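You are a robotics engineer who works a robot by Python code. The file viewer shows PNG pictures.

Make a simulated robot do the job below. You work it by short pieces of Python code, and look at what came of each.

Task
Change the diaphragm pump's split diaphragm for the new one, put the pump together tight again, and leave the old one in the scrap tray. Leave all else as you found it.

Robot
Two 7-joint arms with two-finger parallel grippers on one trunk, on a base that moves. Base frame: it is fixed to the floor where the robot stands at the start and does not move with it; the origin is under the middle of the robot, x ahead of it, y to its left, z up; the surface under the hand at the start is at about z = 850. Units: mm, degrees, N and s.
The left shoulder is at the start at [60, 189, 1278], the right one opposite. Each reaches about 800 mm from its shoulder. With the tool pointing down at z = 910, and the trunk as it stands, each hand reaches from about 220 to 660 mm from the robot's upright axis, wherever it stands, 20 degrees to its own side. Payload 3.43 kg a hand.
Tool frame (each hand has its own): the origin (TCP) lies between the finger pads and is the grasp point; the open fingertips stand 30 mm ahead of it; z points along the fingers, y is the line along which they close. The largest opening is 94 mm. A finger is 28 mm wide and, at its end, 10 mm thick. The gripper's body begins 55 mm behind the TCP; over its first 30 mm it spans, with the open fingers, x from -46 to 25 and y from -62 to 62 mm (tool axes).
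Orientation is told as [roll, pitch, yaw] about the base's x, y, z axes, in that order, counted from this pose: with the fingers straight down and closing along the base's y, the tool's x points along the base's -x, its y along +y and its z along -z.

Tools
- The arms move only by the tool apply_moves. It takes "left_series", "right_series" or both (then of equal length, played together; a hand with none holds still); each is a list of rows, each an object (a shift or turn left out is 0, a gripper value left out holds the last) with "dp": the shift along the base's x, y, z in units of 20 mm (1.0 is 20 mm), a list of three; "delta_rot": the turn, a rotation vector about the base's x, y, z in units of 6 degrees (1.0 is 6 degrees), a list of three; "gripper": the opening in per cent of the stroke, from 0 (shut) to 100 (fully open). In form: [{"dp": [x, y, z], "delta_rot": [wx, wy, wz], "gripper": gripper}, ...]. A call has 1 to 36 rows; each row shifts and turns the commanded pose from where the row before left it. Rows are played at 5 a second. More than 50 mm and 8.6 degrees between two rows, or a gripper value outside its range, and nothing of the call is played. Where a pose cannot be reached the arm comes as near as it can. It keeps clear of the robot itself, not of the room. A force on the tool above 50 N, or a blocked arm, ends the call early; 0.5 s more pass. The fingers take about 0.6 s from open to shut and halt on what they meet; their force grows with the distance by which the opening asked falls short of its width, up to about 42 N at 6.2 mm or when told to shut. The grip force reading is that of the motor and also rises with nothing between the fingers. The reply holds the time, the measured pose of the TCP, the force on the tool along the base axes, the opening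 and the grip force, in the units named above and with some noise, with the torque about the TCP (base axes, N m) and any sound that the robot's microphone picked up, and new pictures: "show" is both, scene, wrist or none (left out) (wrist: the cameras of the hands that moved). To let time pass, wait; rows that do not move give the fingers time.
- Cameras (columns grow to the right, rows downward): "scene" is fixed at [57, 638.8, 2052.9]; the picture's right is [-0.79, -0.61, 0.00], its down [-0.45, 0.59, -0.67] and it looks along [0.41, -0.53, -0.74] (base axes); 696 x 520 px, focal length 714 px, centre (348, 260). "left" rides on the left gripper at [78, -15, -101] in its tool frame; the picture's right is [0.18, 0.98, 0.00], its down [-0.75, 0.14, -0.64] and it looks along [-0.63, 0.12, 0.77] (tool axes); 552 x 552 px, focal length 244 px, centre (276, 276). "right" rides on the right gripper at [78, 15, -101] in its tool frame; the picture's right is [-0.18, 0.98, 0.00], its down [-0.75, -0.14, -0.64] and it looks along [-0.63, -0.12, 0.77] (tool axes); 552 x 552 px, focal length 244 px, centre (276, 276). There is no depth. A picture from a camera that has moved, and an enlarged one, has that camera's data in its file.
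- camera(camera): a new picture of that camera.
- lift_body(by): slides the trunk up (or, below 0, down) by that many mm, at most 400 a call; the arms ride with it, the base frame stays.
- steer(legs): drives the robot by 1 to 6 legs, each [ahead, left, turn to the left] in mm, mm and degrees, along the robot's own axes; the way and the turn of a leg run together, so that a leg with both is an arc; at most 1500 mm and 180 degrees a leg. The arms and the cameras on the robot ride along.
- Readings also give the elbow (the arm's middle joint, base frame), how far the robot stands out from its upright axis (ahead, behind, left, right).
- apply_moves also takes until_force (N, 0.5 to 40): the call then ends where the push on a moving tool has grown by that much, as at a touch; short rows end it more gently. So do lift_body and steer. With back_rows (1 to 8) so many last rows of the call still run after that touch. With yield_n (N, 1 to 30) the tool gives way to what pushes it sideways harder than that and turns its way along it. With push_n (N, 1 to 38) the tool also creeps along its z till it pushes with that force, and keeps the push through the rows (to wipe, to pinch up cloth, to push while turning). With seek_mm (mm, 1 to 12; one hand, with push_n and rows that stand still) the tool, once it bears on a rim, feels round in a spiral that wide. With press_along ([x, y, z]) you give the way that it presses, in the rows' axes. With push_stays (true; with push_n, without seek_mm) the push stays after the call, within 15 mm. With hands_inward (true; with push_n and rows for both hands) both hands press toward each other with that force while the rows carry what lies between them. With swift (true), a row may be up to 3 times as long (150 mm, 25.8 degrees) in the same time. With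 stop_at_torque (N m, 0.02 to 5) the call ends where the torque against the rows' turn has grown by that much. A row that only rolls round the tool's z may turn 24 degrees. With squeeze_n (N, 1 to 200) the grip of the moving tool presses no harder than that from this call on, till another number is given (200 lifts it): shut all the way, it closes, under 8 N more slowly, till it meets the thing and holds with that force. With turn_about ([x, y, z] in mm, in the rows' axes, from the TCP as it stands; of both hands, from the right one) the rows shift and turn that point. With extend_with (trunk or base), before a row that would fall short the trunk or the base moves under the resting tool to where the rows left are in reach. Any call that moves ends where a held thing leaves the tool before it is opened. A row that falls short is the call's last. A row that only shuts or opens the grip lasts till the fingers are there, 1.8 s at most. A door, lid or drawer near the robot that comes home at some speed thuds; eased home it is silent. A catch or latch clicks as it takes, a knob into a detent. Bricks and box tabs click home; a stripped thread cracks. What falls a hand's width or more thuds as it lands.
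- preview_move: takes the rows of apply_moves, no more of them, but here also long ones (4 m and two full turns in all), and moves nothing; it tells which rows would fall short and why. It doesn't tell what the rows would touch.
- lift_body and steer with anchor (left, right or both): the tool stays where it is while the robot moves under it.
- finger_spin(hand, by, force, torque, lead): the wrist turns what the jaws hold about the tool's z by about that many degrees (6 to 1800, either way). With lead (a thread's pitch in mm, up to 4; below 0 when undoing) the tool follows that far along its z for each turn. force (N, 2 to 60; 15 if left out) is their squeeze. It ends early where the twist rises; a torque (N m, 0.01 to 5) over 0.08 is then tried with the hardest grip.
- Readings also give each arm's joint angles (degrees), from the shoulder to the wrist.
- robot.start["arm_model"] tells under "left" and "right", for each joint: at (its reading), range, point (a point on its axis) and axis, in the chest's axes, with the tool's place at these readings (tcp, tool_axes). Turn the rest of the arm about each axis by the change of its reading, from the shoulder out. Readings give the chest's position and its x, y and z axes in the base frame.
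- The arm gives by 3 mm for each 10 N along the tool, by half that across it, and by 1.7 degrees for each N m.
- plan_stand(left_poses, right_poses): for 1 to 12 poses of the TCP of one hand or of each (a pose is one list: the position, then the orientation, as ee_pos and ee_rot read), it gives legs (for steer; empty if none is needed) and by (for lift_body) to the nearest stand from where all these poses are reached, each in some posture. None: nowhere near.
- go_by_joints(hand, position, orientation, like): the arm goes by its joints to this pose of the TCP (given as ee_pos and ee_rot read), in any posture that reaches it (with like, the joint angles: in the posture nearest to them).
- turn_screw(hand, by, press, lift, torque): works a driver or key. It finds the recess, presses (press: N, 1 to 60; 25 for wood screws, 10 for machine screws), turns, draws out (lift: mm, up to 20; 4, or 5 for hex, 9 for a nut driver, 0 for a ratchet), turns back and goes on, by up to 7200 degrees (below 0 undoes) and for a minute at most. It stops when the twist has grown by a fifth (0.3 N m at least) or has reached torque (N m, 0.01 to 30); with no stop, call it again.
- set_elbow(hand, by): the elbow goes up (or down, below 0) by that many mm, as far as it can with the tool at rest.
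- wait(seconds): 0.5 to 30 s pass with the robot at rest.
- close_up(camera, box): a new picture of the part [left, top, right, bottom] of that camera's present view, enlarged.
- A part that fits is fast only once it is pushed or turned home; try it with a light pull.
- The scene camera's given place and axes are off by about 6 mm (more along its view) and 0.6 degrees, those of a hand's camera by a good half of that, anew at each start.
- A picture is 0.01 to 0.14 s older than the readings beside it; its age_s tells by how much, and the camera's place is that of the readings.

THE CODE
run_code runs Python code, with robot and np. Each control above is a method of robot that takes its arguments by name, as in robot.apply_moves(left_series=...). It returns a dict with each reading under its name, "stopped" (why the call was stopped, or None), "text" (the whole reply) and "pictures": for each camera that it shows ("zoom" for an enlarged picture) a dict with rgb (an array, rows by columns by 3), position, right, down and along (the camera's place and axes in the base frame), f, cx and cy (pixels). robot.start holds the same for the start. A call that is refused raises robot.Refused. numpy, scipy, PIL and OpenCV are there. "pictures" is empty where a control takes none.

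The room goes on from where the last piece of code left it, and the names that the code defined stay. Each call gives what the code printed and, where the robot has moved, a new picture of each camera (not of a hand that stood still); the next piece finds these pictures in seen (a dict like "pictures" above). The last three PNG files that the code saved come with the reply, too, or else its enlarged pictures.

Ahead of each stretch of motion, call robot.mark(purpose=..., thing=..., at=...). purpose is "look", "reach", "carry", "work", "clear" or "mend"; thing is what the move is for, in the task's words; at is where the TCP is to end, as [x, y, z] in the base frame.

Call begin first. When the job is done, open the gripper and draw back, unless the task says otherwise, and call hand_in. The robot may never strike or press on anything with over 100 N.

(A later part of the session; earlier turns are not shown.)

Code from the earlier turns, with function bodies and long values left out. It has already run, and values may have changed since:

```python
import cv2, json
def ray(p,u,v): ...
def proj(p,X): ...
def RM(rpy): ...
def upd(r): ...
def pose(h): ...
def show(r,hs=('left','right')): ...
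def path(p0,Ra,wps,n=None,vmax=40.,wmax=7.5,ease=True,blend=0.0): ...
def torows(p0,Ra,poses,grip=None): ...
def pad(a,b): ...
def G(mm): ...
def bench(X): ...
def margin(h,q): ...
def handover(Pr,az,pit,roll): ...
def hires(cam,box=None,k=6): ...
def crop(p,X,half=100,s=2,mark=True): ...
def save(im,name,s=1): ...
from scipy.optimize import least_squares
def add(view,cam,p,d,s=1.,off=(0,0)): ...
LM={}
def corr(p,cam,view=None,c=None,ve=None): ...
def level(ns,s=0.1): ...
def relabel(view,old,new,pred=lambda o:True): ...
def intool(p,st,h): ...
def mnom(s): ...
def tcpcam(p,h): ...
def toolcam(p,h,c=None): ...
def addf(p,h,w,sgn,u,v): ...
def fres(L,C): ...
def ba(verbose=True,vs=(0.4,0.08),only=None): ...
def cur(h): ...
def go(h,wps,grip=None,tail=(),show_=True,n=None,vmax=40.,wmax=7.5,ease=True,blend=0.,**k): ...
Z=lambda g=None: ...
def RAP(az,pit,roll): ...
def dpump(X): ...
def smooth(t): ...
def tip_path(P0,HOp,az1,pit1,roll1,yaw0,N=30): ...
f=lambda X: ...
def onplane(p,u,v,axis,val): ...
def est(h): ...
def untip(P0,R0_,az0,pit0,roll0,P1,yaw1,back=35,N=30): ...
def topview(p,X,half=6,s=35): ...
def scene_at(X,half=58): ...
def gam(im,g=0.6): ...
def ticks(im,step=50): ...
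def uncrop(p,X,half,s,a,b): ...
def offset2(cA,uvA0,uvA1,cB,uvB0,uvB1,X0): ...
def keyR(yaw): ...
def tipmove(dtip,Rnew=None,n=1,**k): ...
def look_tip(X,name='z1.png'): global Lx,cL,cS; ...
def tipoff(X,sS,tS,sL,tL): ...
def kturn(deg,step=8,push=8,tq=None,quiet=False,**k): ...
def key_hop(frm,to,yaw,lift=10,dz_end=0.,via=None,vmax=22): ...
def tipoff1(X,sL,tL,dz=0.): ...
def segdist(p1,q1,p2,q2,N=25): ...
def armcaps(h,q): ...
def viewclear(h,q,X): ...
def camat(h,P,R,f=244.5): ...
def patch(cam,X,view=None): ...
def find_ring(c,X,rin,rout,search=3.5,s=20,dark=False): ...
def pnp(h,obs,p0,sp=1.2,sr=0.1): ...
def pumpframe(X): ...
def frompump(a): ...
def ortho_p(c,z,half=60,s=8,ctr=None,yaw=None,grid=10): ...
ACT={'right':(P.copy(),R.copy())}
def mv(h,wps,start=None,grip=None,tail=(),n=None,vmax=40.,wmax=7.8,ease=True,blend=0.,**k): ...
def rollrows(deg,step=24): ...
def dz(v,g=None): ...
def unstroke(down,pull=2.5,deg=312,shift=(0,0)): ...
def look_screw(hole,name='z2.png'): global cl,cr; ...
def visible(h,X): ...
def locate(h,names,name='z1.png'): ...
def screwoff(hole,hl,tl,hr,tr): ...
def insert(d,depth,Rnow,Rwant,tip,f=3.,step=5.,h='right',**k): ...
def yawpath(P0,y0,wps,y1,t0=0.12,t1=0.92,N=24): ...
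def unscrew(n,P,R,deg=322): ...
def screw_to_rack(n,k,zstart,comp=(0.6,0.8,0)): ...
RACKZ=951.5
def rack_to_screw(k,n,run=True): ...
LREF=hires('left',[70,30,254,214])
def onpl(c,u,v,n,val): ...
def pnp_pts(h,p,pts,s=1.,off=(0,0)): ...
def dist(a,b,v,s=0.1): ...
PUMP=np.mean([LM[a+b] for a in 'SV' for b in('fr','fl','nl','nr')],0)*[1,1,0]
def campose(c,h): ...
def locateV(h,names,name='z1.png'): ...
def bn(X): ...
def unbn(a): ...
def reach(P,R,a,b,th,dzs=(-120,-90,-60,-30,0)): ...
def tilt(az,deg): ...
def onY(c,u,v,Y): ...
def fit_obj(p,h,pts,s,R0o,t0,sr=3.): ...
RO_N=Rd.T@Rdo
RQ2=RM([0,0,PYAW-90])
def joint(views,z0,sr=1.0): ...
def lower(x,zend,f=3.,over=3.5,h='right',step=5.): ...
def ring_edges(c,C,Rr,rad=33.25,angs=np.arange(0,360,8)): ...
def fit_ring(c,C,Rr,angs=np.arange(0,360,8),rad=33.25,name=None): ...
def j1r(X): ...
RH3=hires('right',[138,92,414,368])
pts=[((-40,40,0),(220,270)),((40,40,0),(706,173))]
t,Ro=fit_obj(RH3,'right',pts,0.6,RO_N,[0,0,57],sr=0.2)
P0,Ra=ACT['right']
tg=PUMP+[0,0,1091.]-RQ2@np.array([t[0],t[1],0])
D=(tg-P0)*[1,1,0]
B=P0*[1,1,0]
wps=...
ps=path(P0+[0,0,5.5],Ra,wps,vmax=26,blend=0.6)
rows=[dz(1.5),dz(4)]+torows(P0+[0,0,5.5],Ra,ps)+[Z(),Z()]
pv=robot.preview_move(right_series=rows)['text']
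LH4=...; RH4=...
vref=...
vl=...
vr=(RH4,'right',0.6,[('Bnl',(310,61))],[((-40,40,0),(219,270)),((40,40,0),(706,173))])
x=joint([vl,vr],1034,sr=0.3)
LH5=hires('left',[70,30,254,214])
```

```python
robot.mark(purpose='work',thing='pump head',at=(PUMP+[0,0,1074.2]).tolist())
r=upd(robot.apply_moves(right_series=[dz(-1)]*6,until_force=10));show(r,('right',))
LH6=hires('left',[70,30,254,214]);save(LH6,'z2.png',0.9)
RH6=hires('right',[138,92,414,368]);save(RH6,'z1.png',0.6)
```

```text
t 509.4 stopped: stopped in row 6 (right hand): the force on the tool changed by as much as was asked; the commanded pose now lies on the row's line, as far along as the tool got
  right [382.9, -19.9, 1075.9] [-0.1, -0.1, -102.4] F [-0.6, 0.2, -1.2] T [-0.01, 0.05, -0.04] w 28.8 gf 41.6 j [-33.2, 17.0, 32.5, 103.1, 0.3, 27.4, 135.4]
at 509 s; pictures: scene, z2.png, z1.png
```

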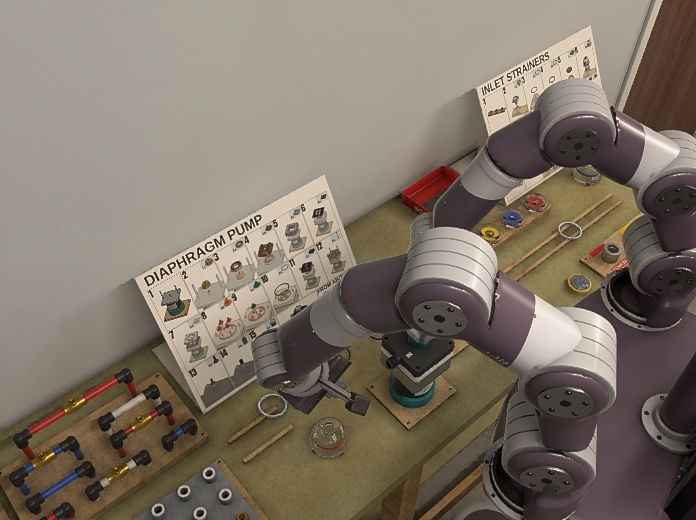

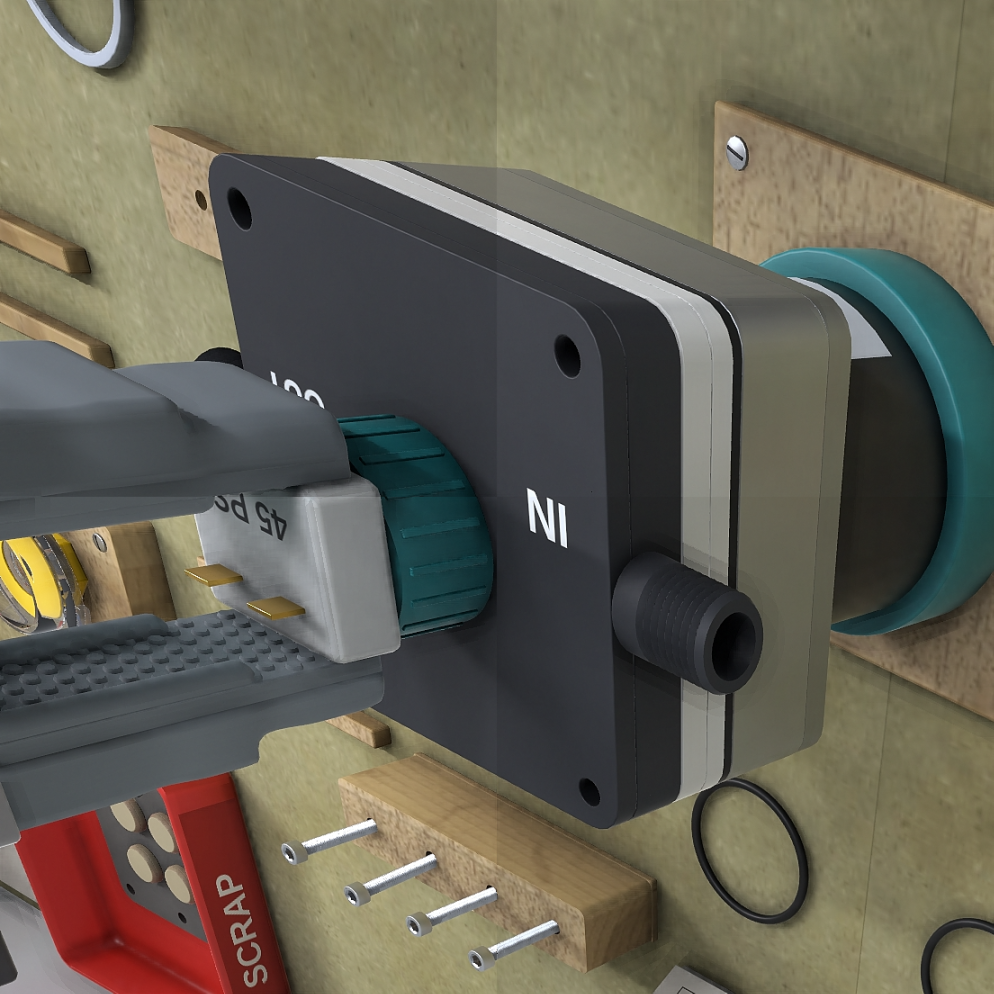

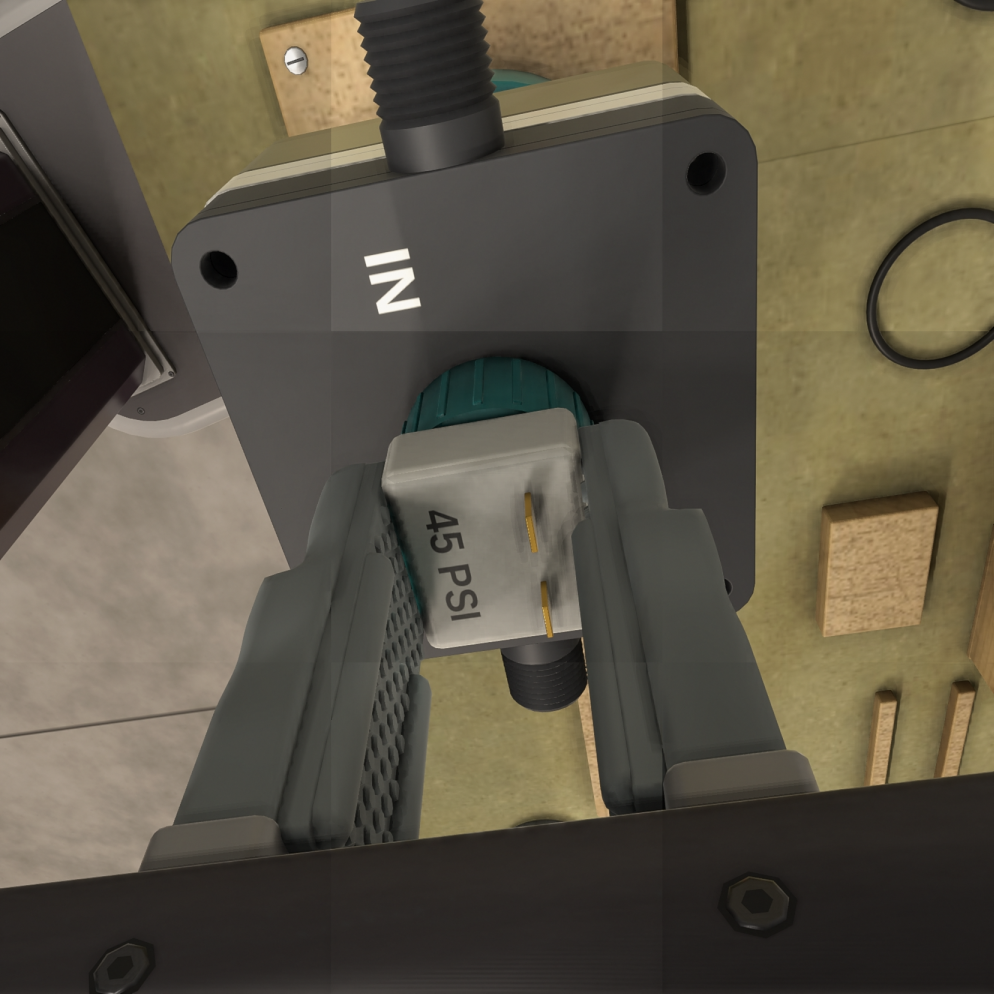

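```python
print(RACKZ)
P0=np.array([382.3,-21.8,1075.2]);tg=LM['K0']*[1,1,0]+[0,0,963.];D=(tg-P0)*[1,1,0];B=P0*[1,1,0]
w=yawpath(P0,-102.4,[B+[0,0,1103],B+D*0.15+[0,0,1112],B+D*0.55+[0,0,1085],B+D*0.97+[0,0,1000],tg],-12,0.14,0.9)
ps=path(P0,RM([0,0,-102.4]),w,vmax=30,wmax=8.2,blend=0.5);n=len(ps)
gs=np.r_[[G(42)]*4,np.linspace(G(42),G(16),n-6),[G(16)]*2]
print([round(min(dpump(q+Q@np.array([a,b,c])) for a in(-14,14) for b,c in((-g*.47-10,30),(g*.47+10,30),(-g*.47,30),(g*.47,30)))) for (q,Q),g in zip(ps,gs)])
rows=torows(P0,RM([0,0,-102.4]),ps,gs)+[Z(),Z()]
pv=robot.preview_move(right_series=rows)['text'];print(n,pv)
robot.mark(purpose='clear',thing='pump head',at=(B+[0,0,1103]).tolist())
r=upd(robot.apply_moves(right_series=[Z(G(42))]))
robot.mark(purpose='reach',thing='head screw in the rack',at=(tg-[0,0,11]).tolist())
r=upd(robot.apply_moves(right_series=rows));show(r,('right',));ACT['right']=(tg,RM([0,0,-12]))
RS=hires('right',[184,138,368,322]);save(RS,'z1.png',0.9)
LH7=hires('left',[70,30,254,214]);save(LH7,'z2.png',0.9)
```

```text
951.5
[1, 12, 15, 11, 27, 40, 48, 60, 77, 95, 111, 124, 136, 141, 143]
15 every row is in reach
t 513.4 stopped: None
  right [548.9, -175.5, 962.1] [-0.3, 0.2, -11.9] F [0.3, 0.0, -0.7] T [-0.02, 0.0, -0.03] w 15.5 gf 0.1 j [-4.5, 50.6, 26.2, 71.5, -0.3, 32.0, 16.7]
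at 513 s; pictures: scene, right, z1.png, z2.png
```

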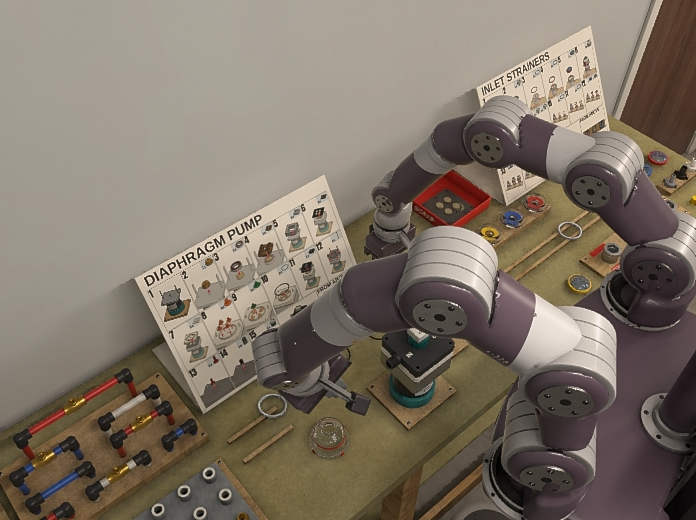

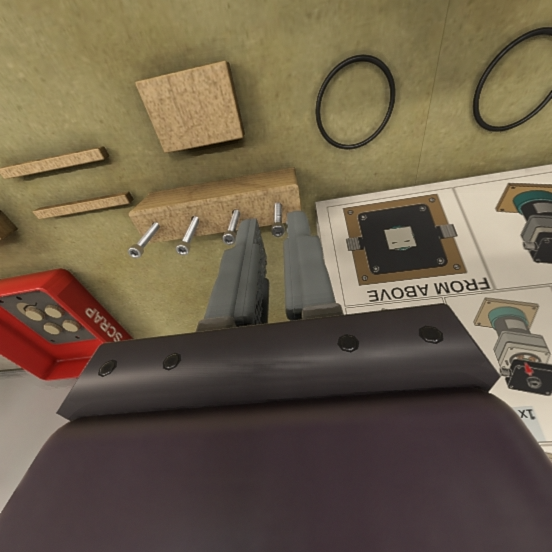

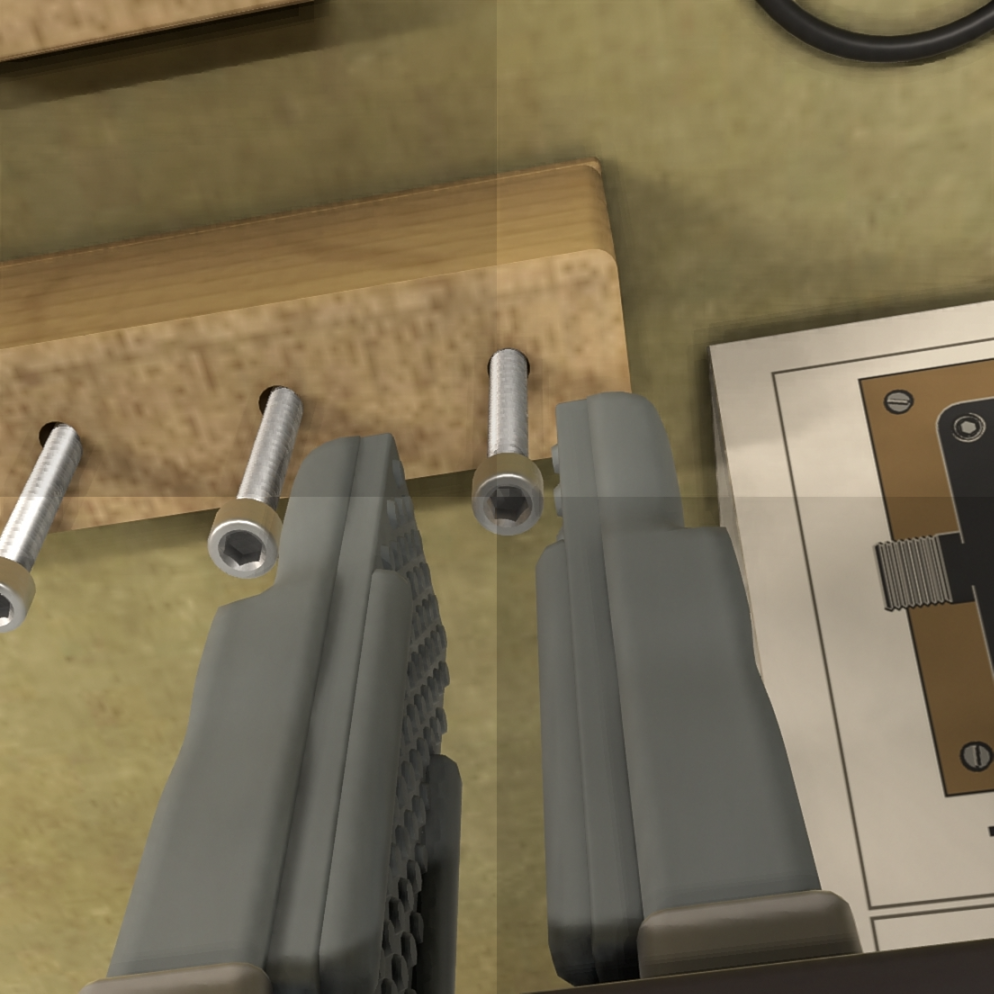

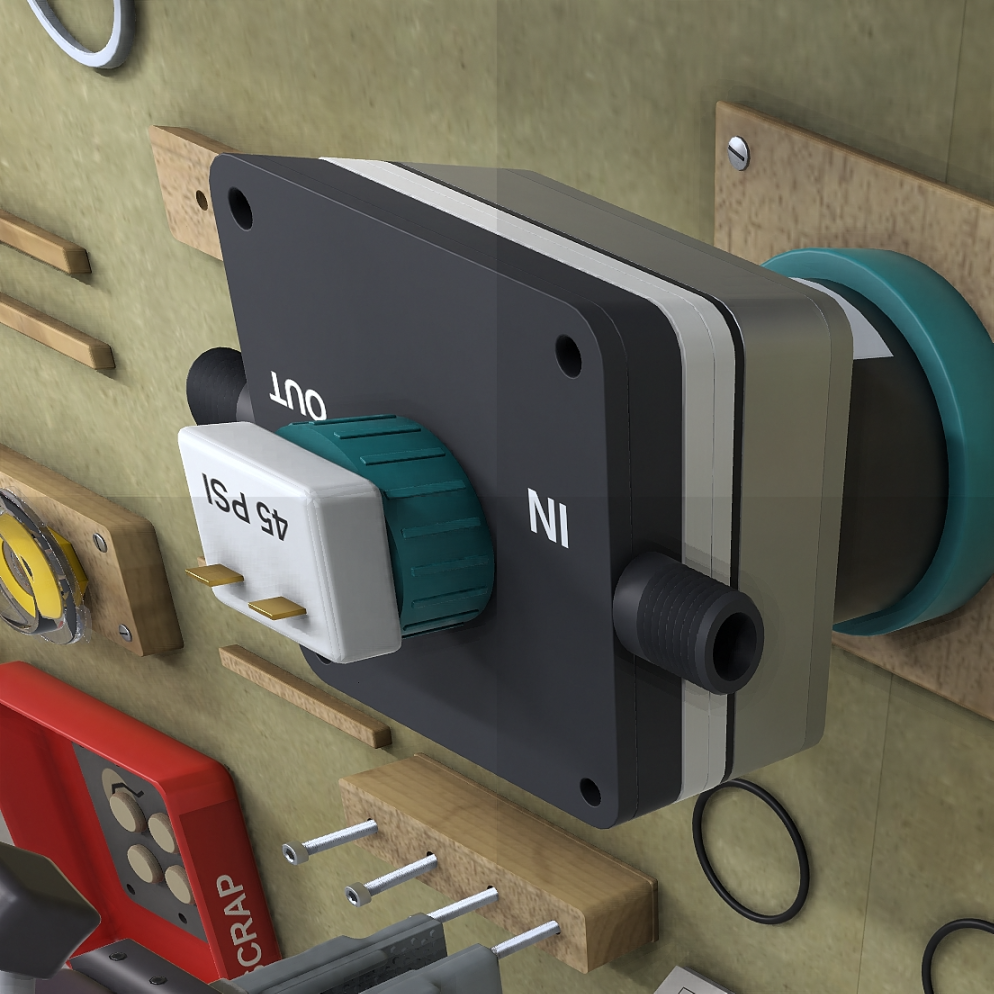

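```python
def tz(p,q,z,s=0.9,h='right'):
    o,dd=ray(toolcam(p,h),(q[0]+.5)/s,(q[1]+.5)/s);return o+dd*(z-o[2])/dd[2]
for z in(71,72,73,74):
    a=[tz(RS,q,z) for q in[(508,368),(281,403),(60,440)]];print(z,a[0],a[1],a[2],np.linalg.norm(a[0]-a[2]))
for z in(34,35,36,37): print(z,tz(RS,(508,504),z),tz(RS,(243,549),z))
print(est('right'),cur('right')[0])
save(crop(RS,(508/.9,450/.9),120,4,mark=False),'z1.png')
```

```text
71 [ 0.64  1.44 71.  ] [  1.35 -29.96  71.  ] [  1.65 -61.88  71.  ] 63.326391662872666
72 [ 0.2   1.37 72.  ] [  0.91 -30.23  72.  ] [  1.22 -62.33  72.  ] 63.702590260963454
73 [-0.24  1.29 73.  ] [  0.48 -30.49  73.  ] [  0.78 -62.78  73.  ] 64.07878885905421
74 [-0.68  1.21 74.  ] [  0.05 -30.75  74.  ] [  0.35 -63.23  74.  ] 64.45498745714501
34 [ 1.01  1.39 34.  ] [  0.8  -29.74  34.  ]
35 [ 0.45  1.29 35.  ] [  0.24 -30.07  35.  ]
36 [-0.11  1.19 36.  ] [ -0.32 -30.41  36.  ]
37 [-0.67  1.1  37.  ] [ -0.88 -30.74  37.  ]
(array([ 549.27, -175.49,  961.16]), array([[-0.98,  0.21, -0.01],
       [ 0.21,  0.98, -0.  ],
       [ 0.  , -0.01, -1.  ]])) [ 549.63 -175.49  960.23]
at 513 s; pictures: z1.png
```

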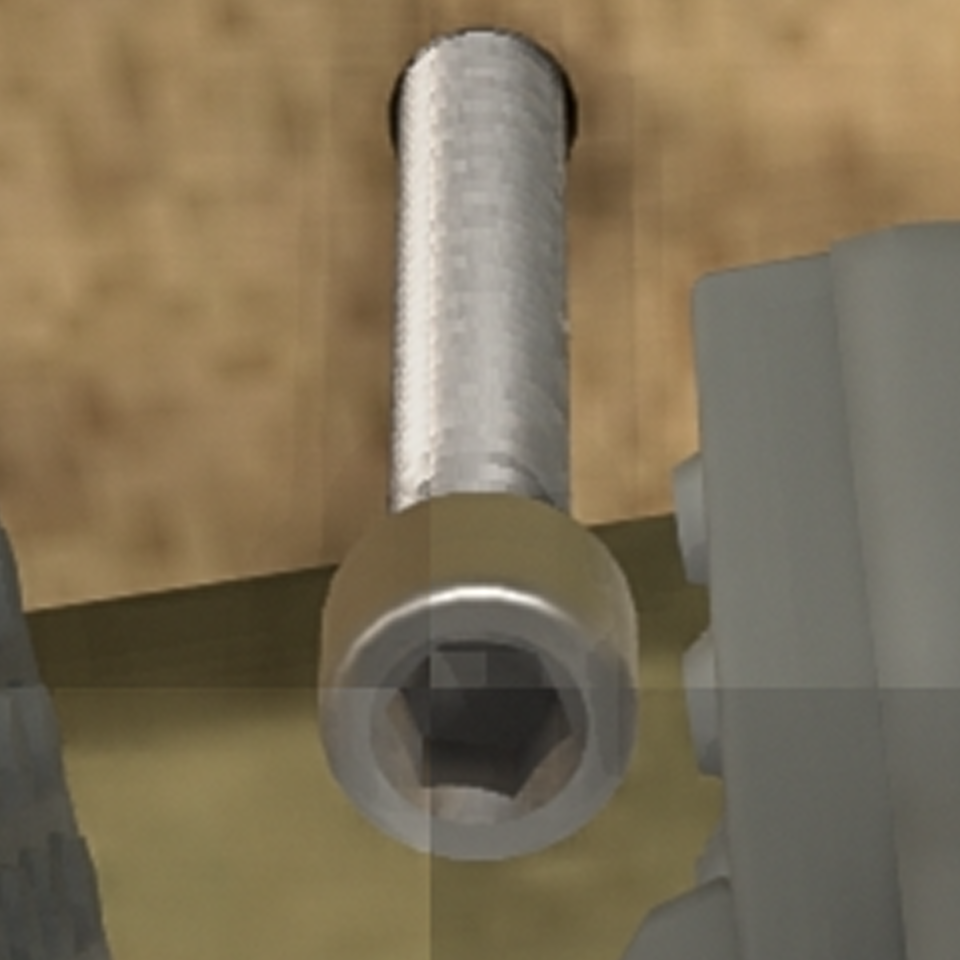

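```python
Rk=RM([0,0,-12])
def grip_rack(off,ztop):
    d=Rk@np.array([off[0],off[1],0]);down=ztop-24.7
    rows=[{'dp':[d[0]/20,d[1]/20,-0.4*down/20]},dz(-0.45*down),dz(-0.15*down),Z(0),Z()]
    r=upd(robot.apply_moves(right_series=rows));show(r,('right',))
    return r
def carry_screw(k,n,run=True,comp=(0,0,0)):
    P0=LM[k]*[1,1,0]+[0,0,951.7];X=LM[n];y1=161-j1r(X)
    tg=X+[0,0,3.5+94.7]+comp;B=P0*[1,1,0];D=(tg-P0)*[1,1,0]
    ps=[(P0+[0,0,a],Rk) for a in (4,14,30,48)]
    if n=='Hnl': pts=[B+D*0.05+[0,0,1040],B+D*0.4+[0,0,1138],B+D*0.64+[0,0,1182],B+D*0.92+[0,0,1174],B+D+[0,0,1140],tg]
    elif n=='Hfl': pts=[B+D*0.06+[0,0,1040],B+D*0.45+[0,0,1134],B+D*0.92+[0,0,1136],tg]
    elif n=='Hnr': pts=[B+D*0.06+[0,0,1040],B+D*0.45+[0,0,1132],B+D*0.92+[0,0,1135],tg]
    else: pts=[B+D*0.08+[0,0,1045],B+D*0.5+[0,0,1130],B+D*0.92+[0,0,1133],tg]
    w=yawpath(ps[-1][0],-12,pts,y1,0.02,0.9)
    ps+=path(ps[-1][0],Rk,w,vmax=26,wmax=14,blend=0.6)
    cl_=[round(dpump(q+Q@np.array([0,0,94.7]))) for q,Q in ps];print('tip clear',cl_)
    rows=torows(P0,Rk,ps)+[Z(),Z()]
    pv=robot.preview_move(right_series=rows)['text'];print(len(rows),pv)
    if not(run and pv.startswith('every') and min(cl_[:-3])>=7): return None
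    robot.mark(purpose='carry',thing='head screw into the pump head',at=(X+[0,0,34]).tolist())
    r=upd(robot.apply_moves(right_series=rows,swift=True));show(r,('right',))
    return y1
r=grip_rack((-0.1,1.25),35.8)
if 6<r['right_width']<9:
    y1=carry_screw('K0','Hfr')
    RS=hires('right',[184,92,368,276]);save(RS,'z1.png',0.9)
```

```text
t 515.0 stopped: None
  right [549.2, -174.1, 951.6] [-0.1, 0.2, -11.9] F [-0.1, -0.1, -0.2] T [0.01, 0.01, -0.01] w 6.9 gf 42.0 j [-4.7, 52.2, 26.4, 70.5, -0.1, 31.1, 16.7]
tip clear [163, 163, 163, 163, 159, 155, 151, 143, 133, 123, 114, 104, 94, 84, 73, 59, 45, 31, 18, 6, 0]
23 every row is in reach
t 519.7 stopped: None
  right [412.3, -69.4, 1116.7] [-0.1, 0.4, -175.1] F [1.0, -0.9, 2.4] T [0.03, -0.05, 0.03] w 6.9 gf 41.9 j [-24.0, 12.1, 30.2, 103.4, -0.1, 33.7, -160.8]
at 520 s; pictures: scene, right, z1.png
```

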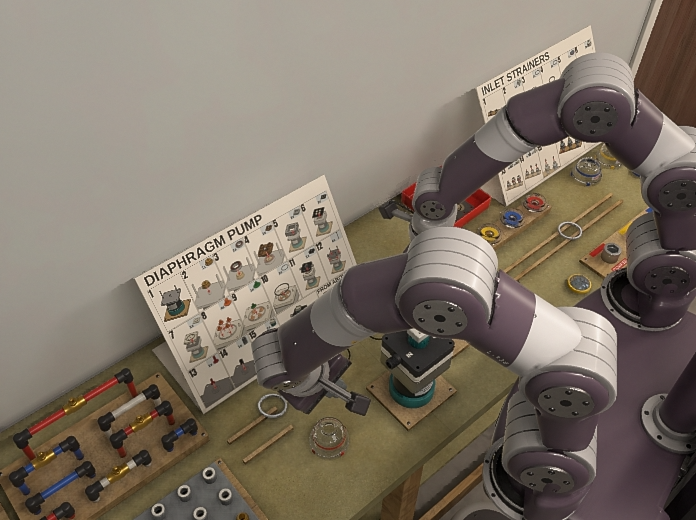

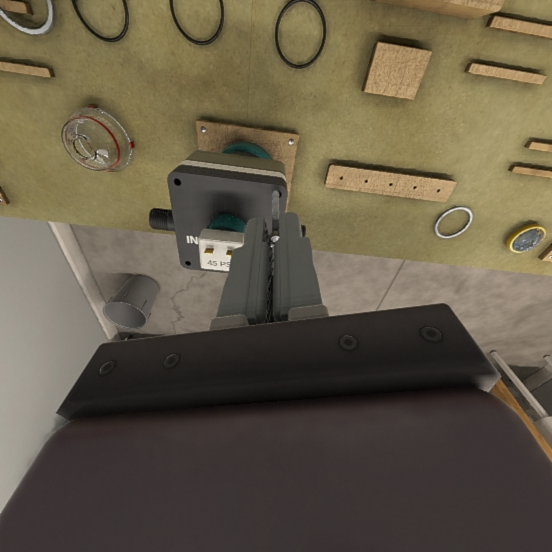

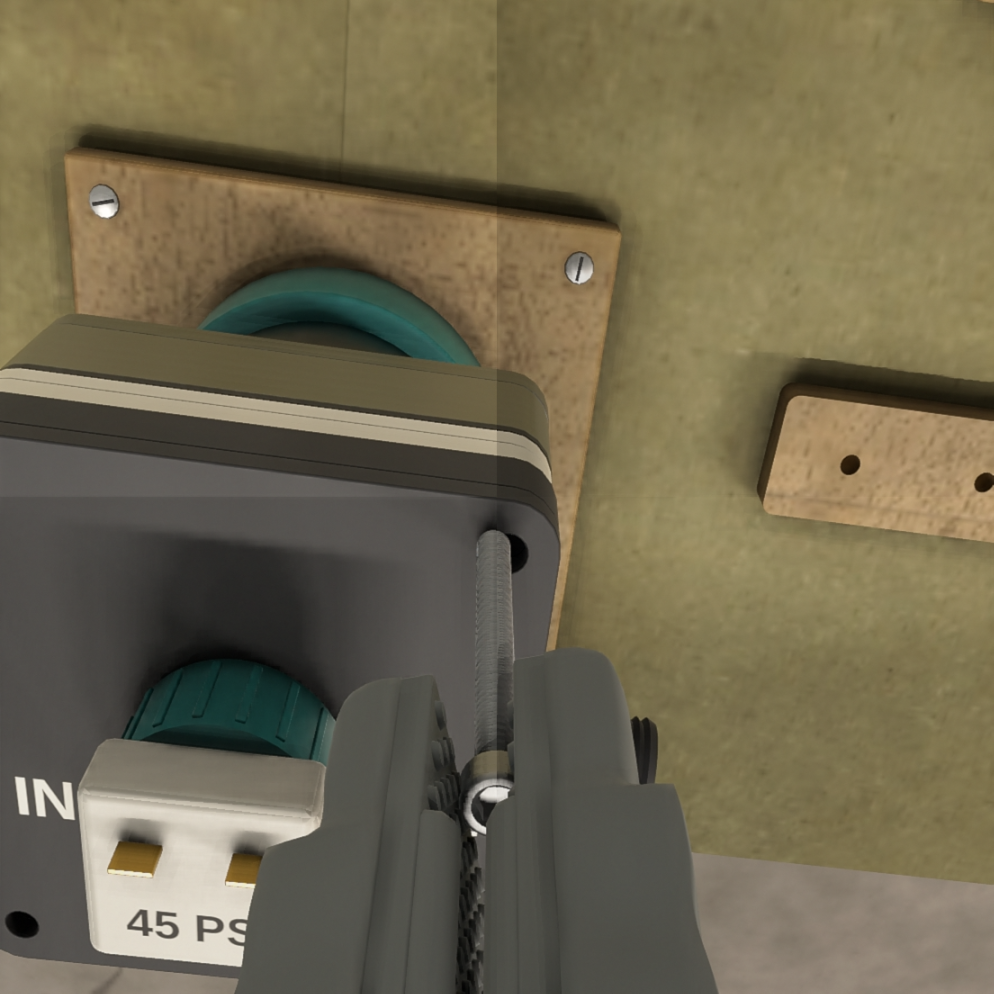

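```python
def left_ve():
    p=hires('left',[70,30,254,214]);obs=[]
    return p
def look2(n):
    global RS,LS,cLS
    LS=hires('left',[70,30,254,214]);
    a=gam(crop(toolcam(RS,'right'),np.array([0,0,96.]),50,5,mark=False),0.7)
    cLS=corr(LS,'left');b=gam(crop(cLS,LM[n]+[0,0,2],62.5,4,mark=False),0.7)
    save(np.hstack([a,b]),'z2.png');save(LS,'z3.png',0.9)
look2('Hfr')
P,R,ve=locateV('right',['Hfl','Hnl','T0','T1','T2','T3','T4'],name='z1.png')
print('hole in tool',R.T@(LM['Hfr']-P))
```

```text
located [ 412.61  -69.1  1115.04] [  40.1   -38.94 1115.04] [  -0.05    0.43 -175.03] res [-0.2  0.1  0.2 -0.4 -0.8 -0.3 -0.1 -0.2  0.1 -0.2  0.4  0.4  0.3  0.5] readings [ 411.91  -69.29 1115.78]
hole in tool [-1.03  1.15 97.5 ]
at 520 s; pictures: z2.png, z3.png, z1.png
```

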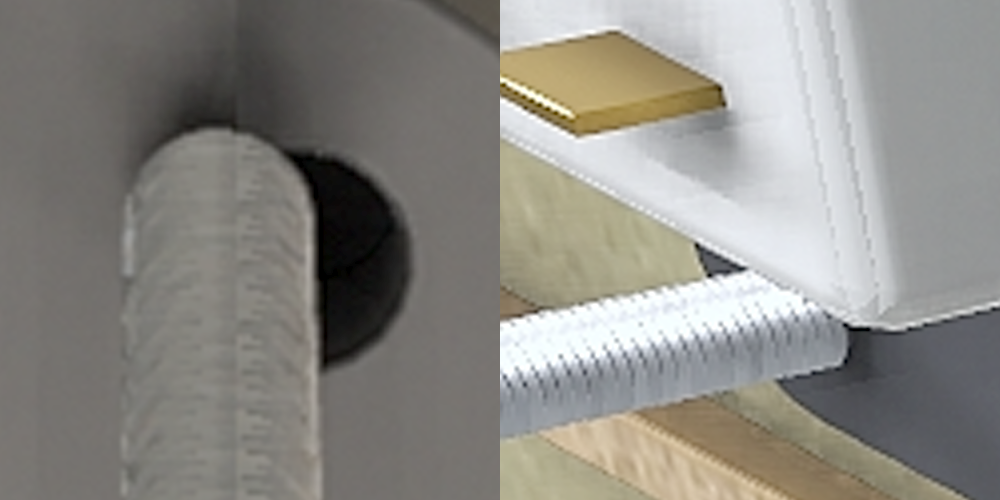

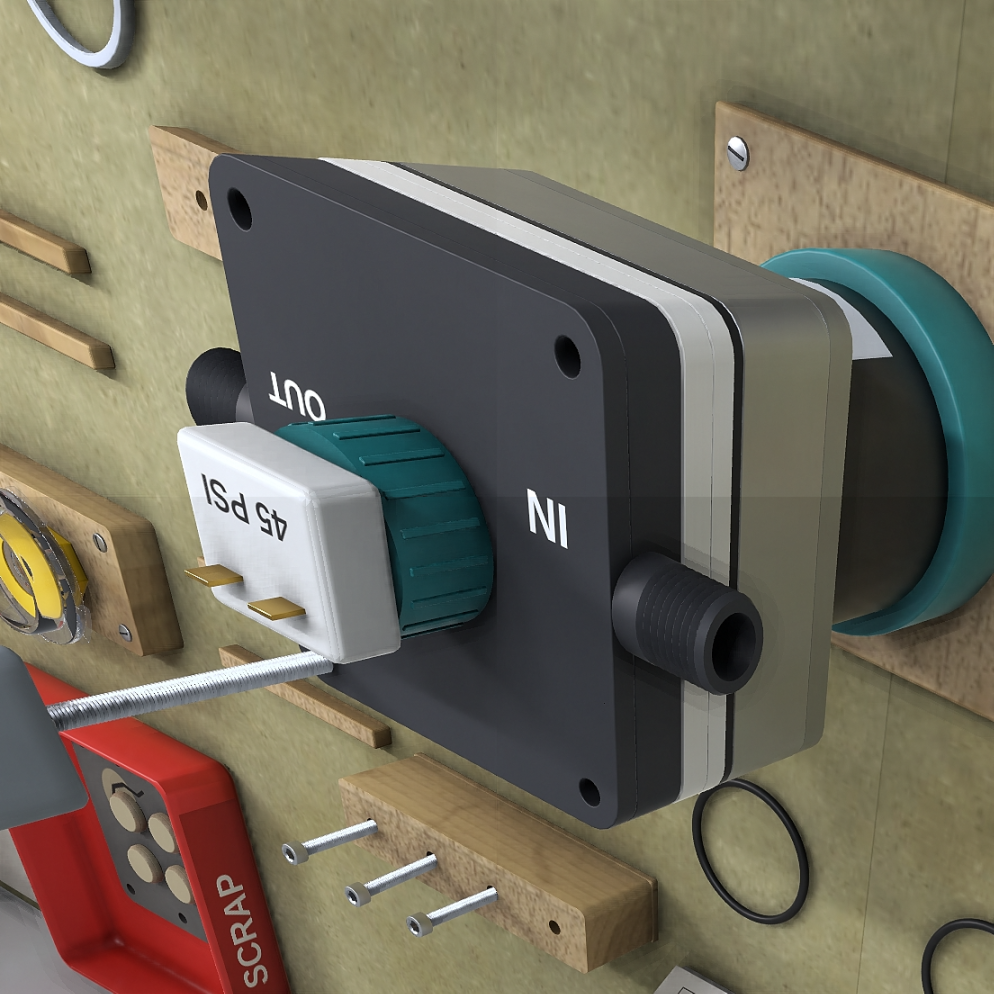

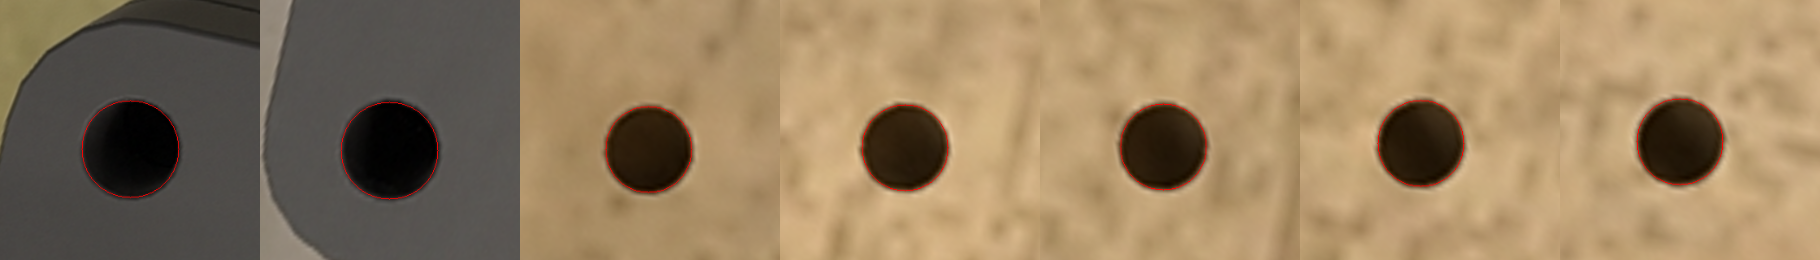

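```python
def leftcam(p,pts=(('Bnr',(738,153)),('Hnr',(240,208)),('Hnl',(567,356)),('Hfl',(590,792)))):
    def f(v):
        c=corr(p,'left',ve=v);return np.r_[np.concatenate([(proj(c,LM[n])-(np.array(q)+.5)/.9)/1.0 for n,q in pts]),v[:3]/1.2,v[3:]/0.1]
    o=least_squares(f,np.zeros(6));print('left res',o.fun.round(1));return corr(p,'left',ve=o.x)
tc=toolcam(RS,'right');X0=np.array([0,0,96.])
def rayz(c,uv,z):
    o,dd=ray(c,*uv);return o+dd*(z-o[2])/dd[2]
for z in(94,95,96): print('tip',rayz(tc,uncrop(tc,X0,50,5,219,215),z))
print('hole',rayz(tc,uncrop(tc,X0,50,5,299,258),97.5))
cl=leftcam(LS)
uvL=uncrop(cLS,LM['Hfr']+[0,0,2],62.5,4,325,312)
for z in(93,94,95,96):
    Tt=rayz(tc,uncrop(tc,X0,50,5,219,215),z);Tw=P+R@Tt
    print(z,Tw-LM['Hfr'],proj(cl,Tw)-uvL)
```

```text
tip [ 1.83 -0.48 94.  ]
tip [ 1.45 -0.55 95.  ]
tip [ 1.07 -0.63 96.  ]
hole [-1.05  1.16 97.5 ]
left res [-0.7  0.1  0.   0.5  0.5 -0.6 -0.1 -0.1 -0.3 -1.2  0.2  0.2 -0.4 -0.8]
93 [3.06 1.82 4.53] [-15.01  10.64]
94 [2.68 1.87 3.53] [-11.18   7.68]
95 [2.3  1.91 2.52] [-7.35  4.72]
96 [1.93 1.96 1.52] [-3.54  1.76]
at 520 s; pictures: none, as the robot has not moved
```

```python
def overlay(c,C,axis,rad,Xc,half,s,cols=((255,0,0),)):
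    im=gam(crop(c,Xc,half,s,mark=False),0.7).copy();u0,v0=proj(c,Xc)
    a=np.array(axis,float);e1=np.cross(a,[1,0.1,0]);e1/=np.linalg.norm(e1);e2=np.cross(a,e1)
    for Cc,rr in zip(C,rad):
        for th in np.radians(np.arange(0,360,10)):
            u,v=proj(c,Cc+rr*(np.cos(th)*e1+np.sin(th)*e2));cv2.circle(im,(int(round((u-u0)*s+half*s-.5)),int(round((v-v0)*s+half*s-.5))),1,(255,0,0),-1)
    return im
ims=[]
for z in(94.7,96.5):
    Tt=rayz(tc,uncrop(tc,X0,50,5,219,215),z);Tw=P+R@Tt
    ims.append(np.vstack([overlay(tc,[Tt,Tt-[0,0,.5]],[0,0,1],[2.1,2.5],X0,35,7),overlay(cl,[Tw,Tw+[0,0,.5],Tw+[0,0,10],LM['Hfr']],[0,0,1],[2.1,2.5,2.5,3],LM['Hfr']+[0,0,3],35,7)]))
save(np.hstack(ims),'z1.png')
for z in (24,24.7,25.5): print(tz(RS,(493,806),z))
```

```text
[ 0.5  -0.37 24.  ]
[ 0.08 -0.45 24.7 ]
[-0.41 -0.55 25.5 ]
at 520 s; pictures: z1.png
```

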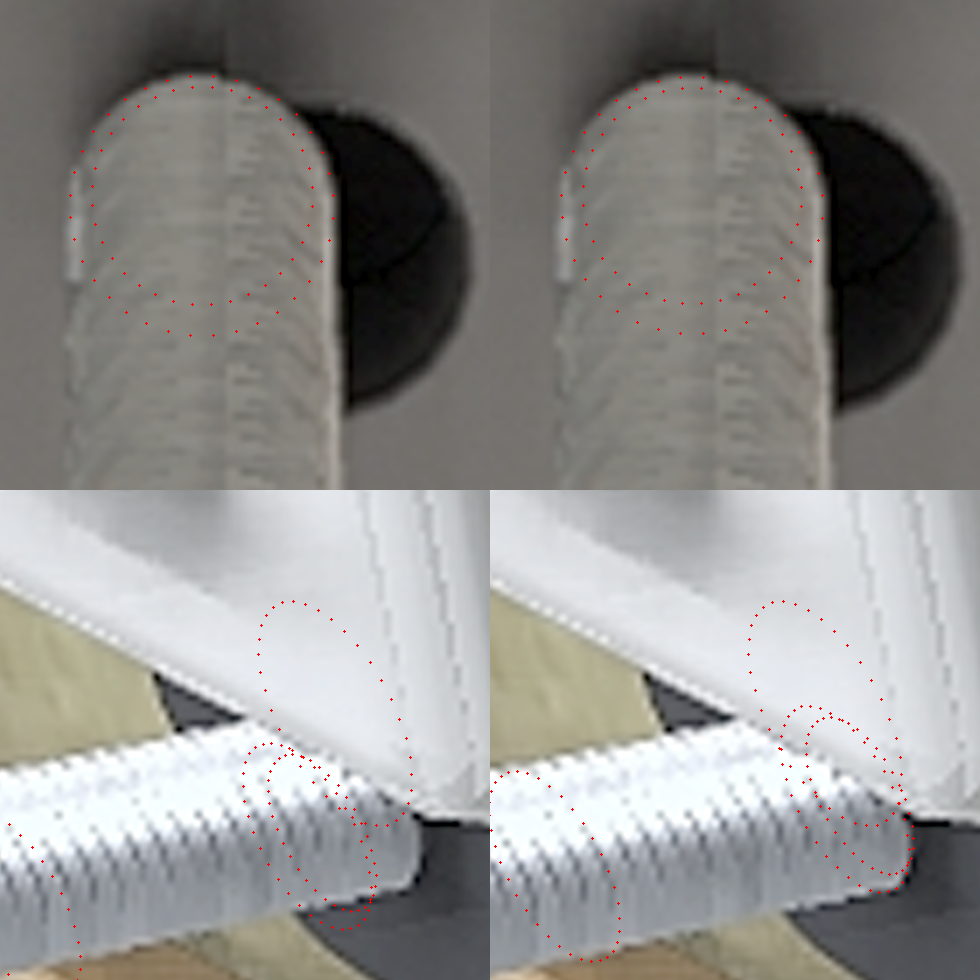

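```python
def feed(n,P,R,tip,head,f=3.):
    dirw=R@((tip-head)/np.linalg.norm(tip-head));w=np.degrees(np.cross(dirw,[0,0,-1.]))
    d=P+R@tip-LM[n];print('tip off',d,'tilt fix',w)
    total=d[2]+(tip[2]-head[2])-9.6   # till the head's top is 9.6 over the pump head
    rows=[{'dp':[-d[0]/20,-d[1]/20,0],'delta_rot':(w/6).tolist()}]
    first=d[2]+3;rest=total-first-3;m=int(np.ceil(rest/5))
    rows+=[dz(-first/2)]*2+[dz(-rest/m)]*m+[dz(-1.5)]*2+[dz(-1)]*3
    r=upd(robot.apply_moves(right_series=rows,turn_about=(R@tip).tolist(),until_force=f));show(r,('right',))
    print('expected end z',P[2]-total,'rows',len(rows))
    return r,w
Tt=rayz(tc,uncrop(tc,X0,50,5,219,215),96.5);Hd=tz(RS,(493,806),25.2)
r,wfix=feed('Hfr',P,R,Tt,Hd)
RS=hires('right',[184,138,368,322]);save(RS,'z1.png',0.9)
LS=hires('left',[70,30,254,214]);save(LS,'z3.png',0.9)
```

```text
tip off [1.74 1.98 1.02] tilt fix [-0.29  1.3   0.  ]
t 524.4 stopped: stopped in row 20 (right hand): the force on the tool changed by as much as was asked; the commanded pose now lies on the row's line, as far along as the tool got
  right [414.0, -69.8, 1051.3] [0.2, -0.9, -175.1] F [1.9, 0.5, -1.0] T [-0.02, -0.04, 0.0] w 6.9 gf 41.7 j [-23.7, 20.6, 34.5, 99.9, 0.5, 25.9, -161.7]
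expected end z 1052.3196532745774 rows 20
at 524 s; pictures: scene, right, z1.png, z3.png
```

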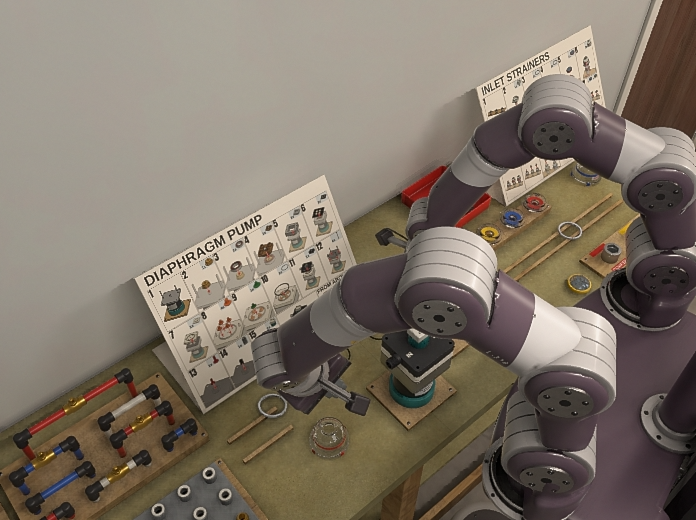

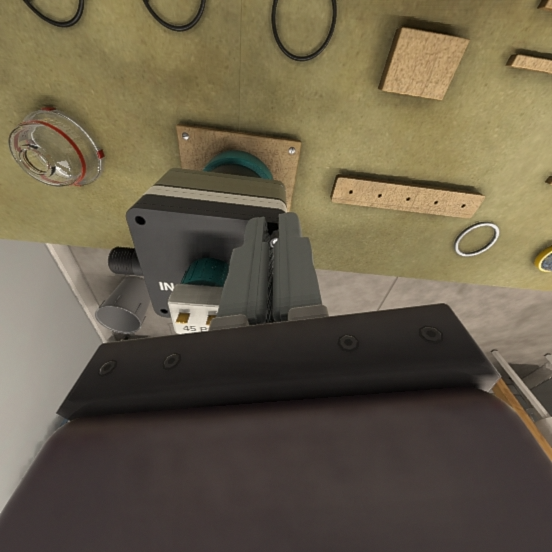

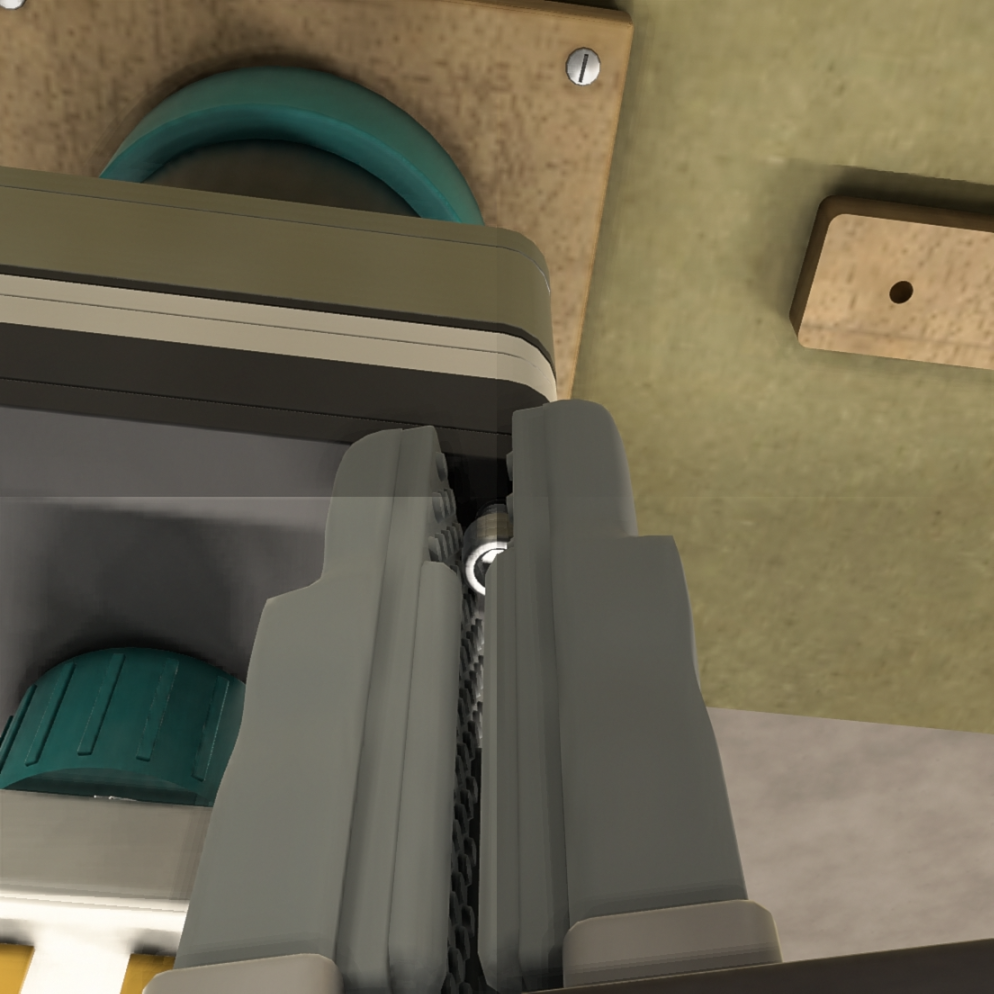

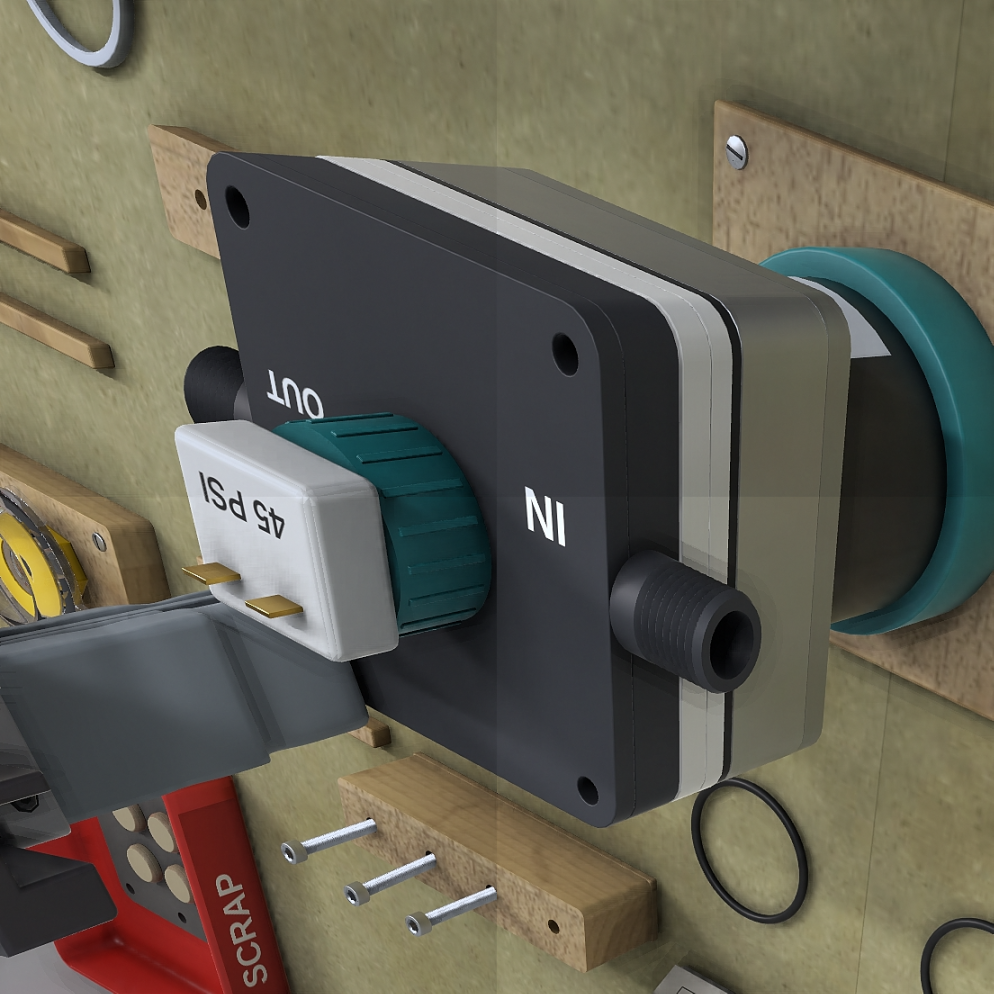

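```python
P,R,ve=locateV('right',['Hfl','Hnl','T0','T1','T2','T3','T4'],name='z1.png')
print('hole in tool',R.T@(LM['Hfr']-P),R.T@(LM['Hfr']+[0,0,9]-P))
tc=toolcam(RS,'right')
for z in (23,24,25): print(tz(RS,(497,570),z))
save(overlay(tc,[tz(RS,(497,570),24.5)],[0,0,1],[4.0],np.array([0,0,25.]),50,8),'z2.png')
```

```text
located [ 413.31  -69.72 1050.28] [  40.92  -39.4  1050.28] [   0.19   -1.   -175.07] res [-0.4  0.1  0.6 -0.4 -1.1  0.1 -0.1 -0.1  0.3 -0.2  0.3  0.2  0.3  0.3] readings [ 413.34  -70.09 1050.93]
hole in tool [-0.36  0.28 32.76] [-0.52  0.31 23.76]
[-0.48 -0.11 23.  ]
[-1.11 -0.23 24.  ]
[-1.73 -0.35 25.  ]
at 524 s; pictures: z1.png, z2.png
```

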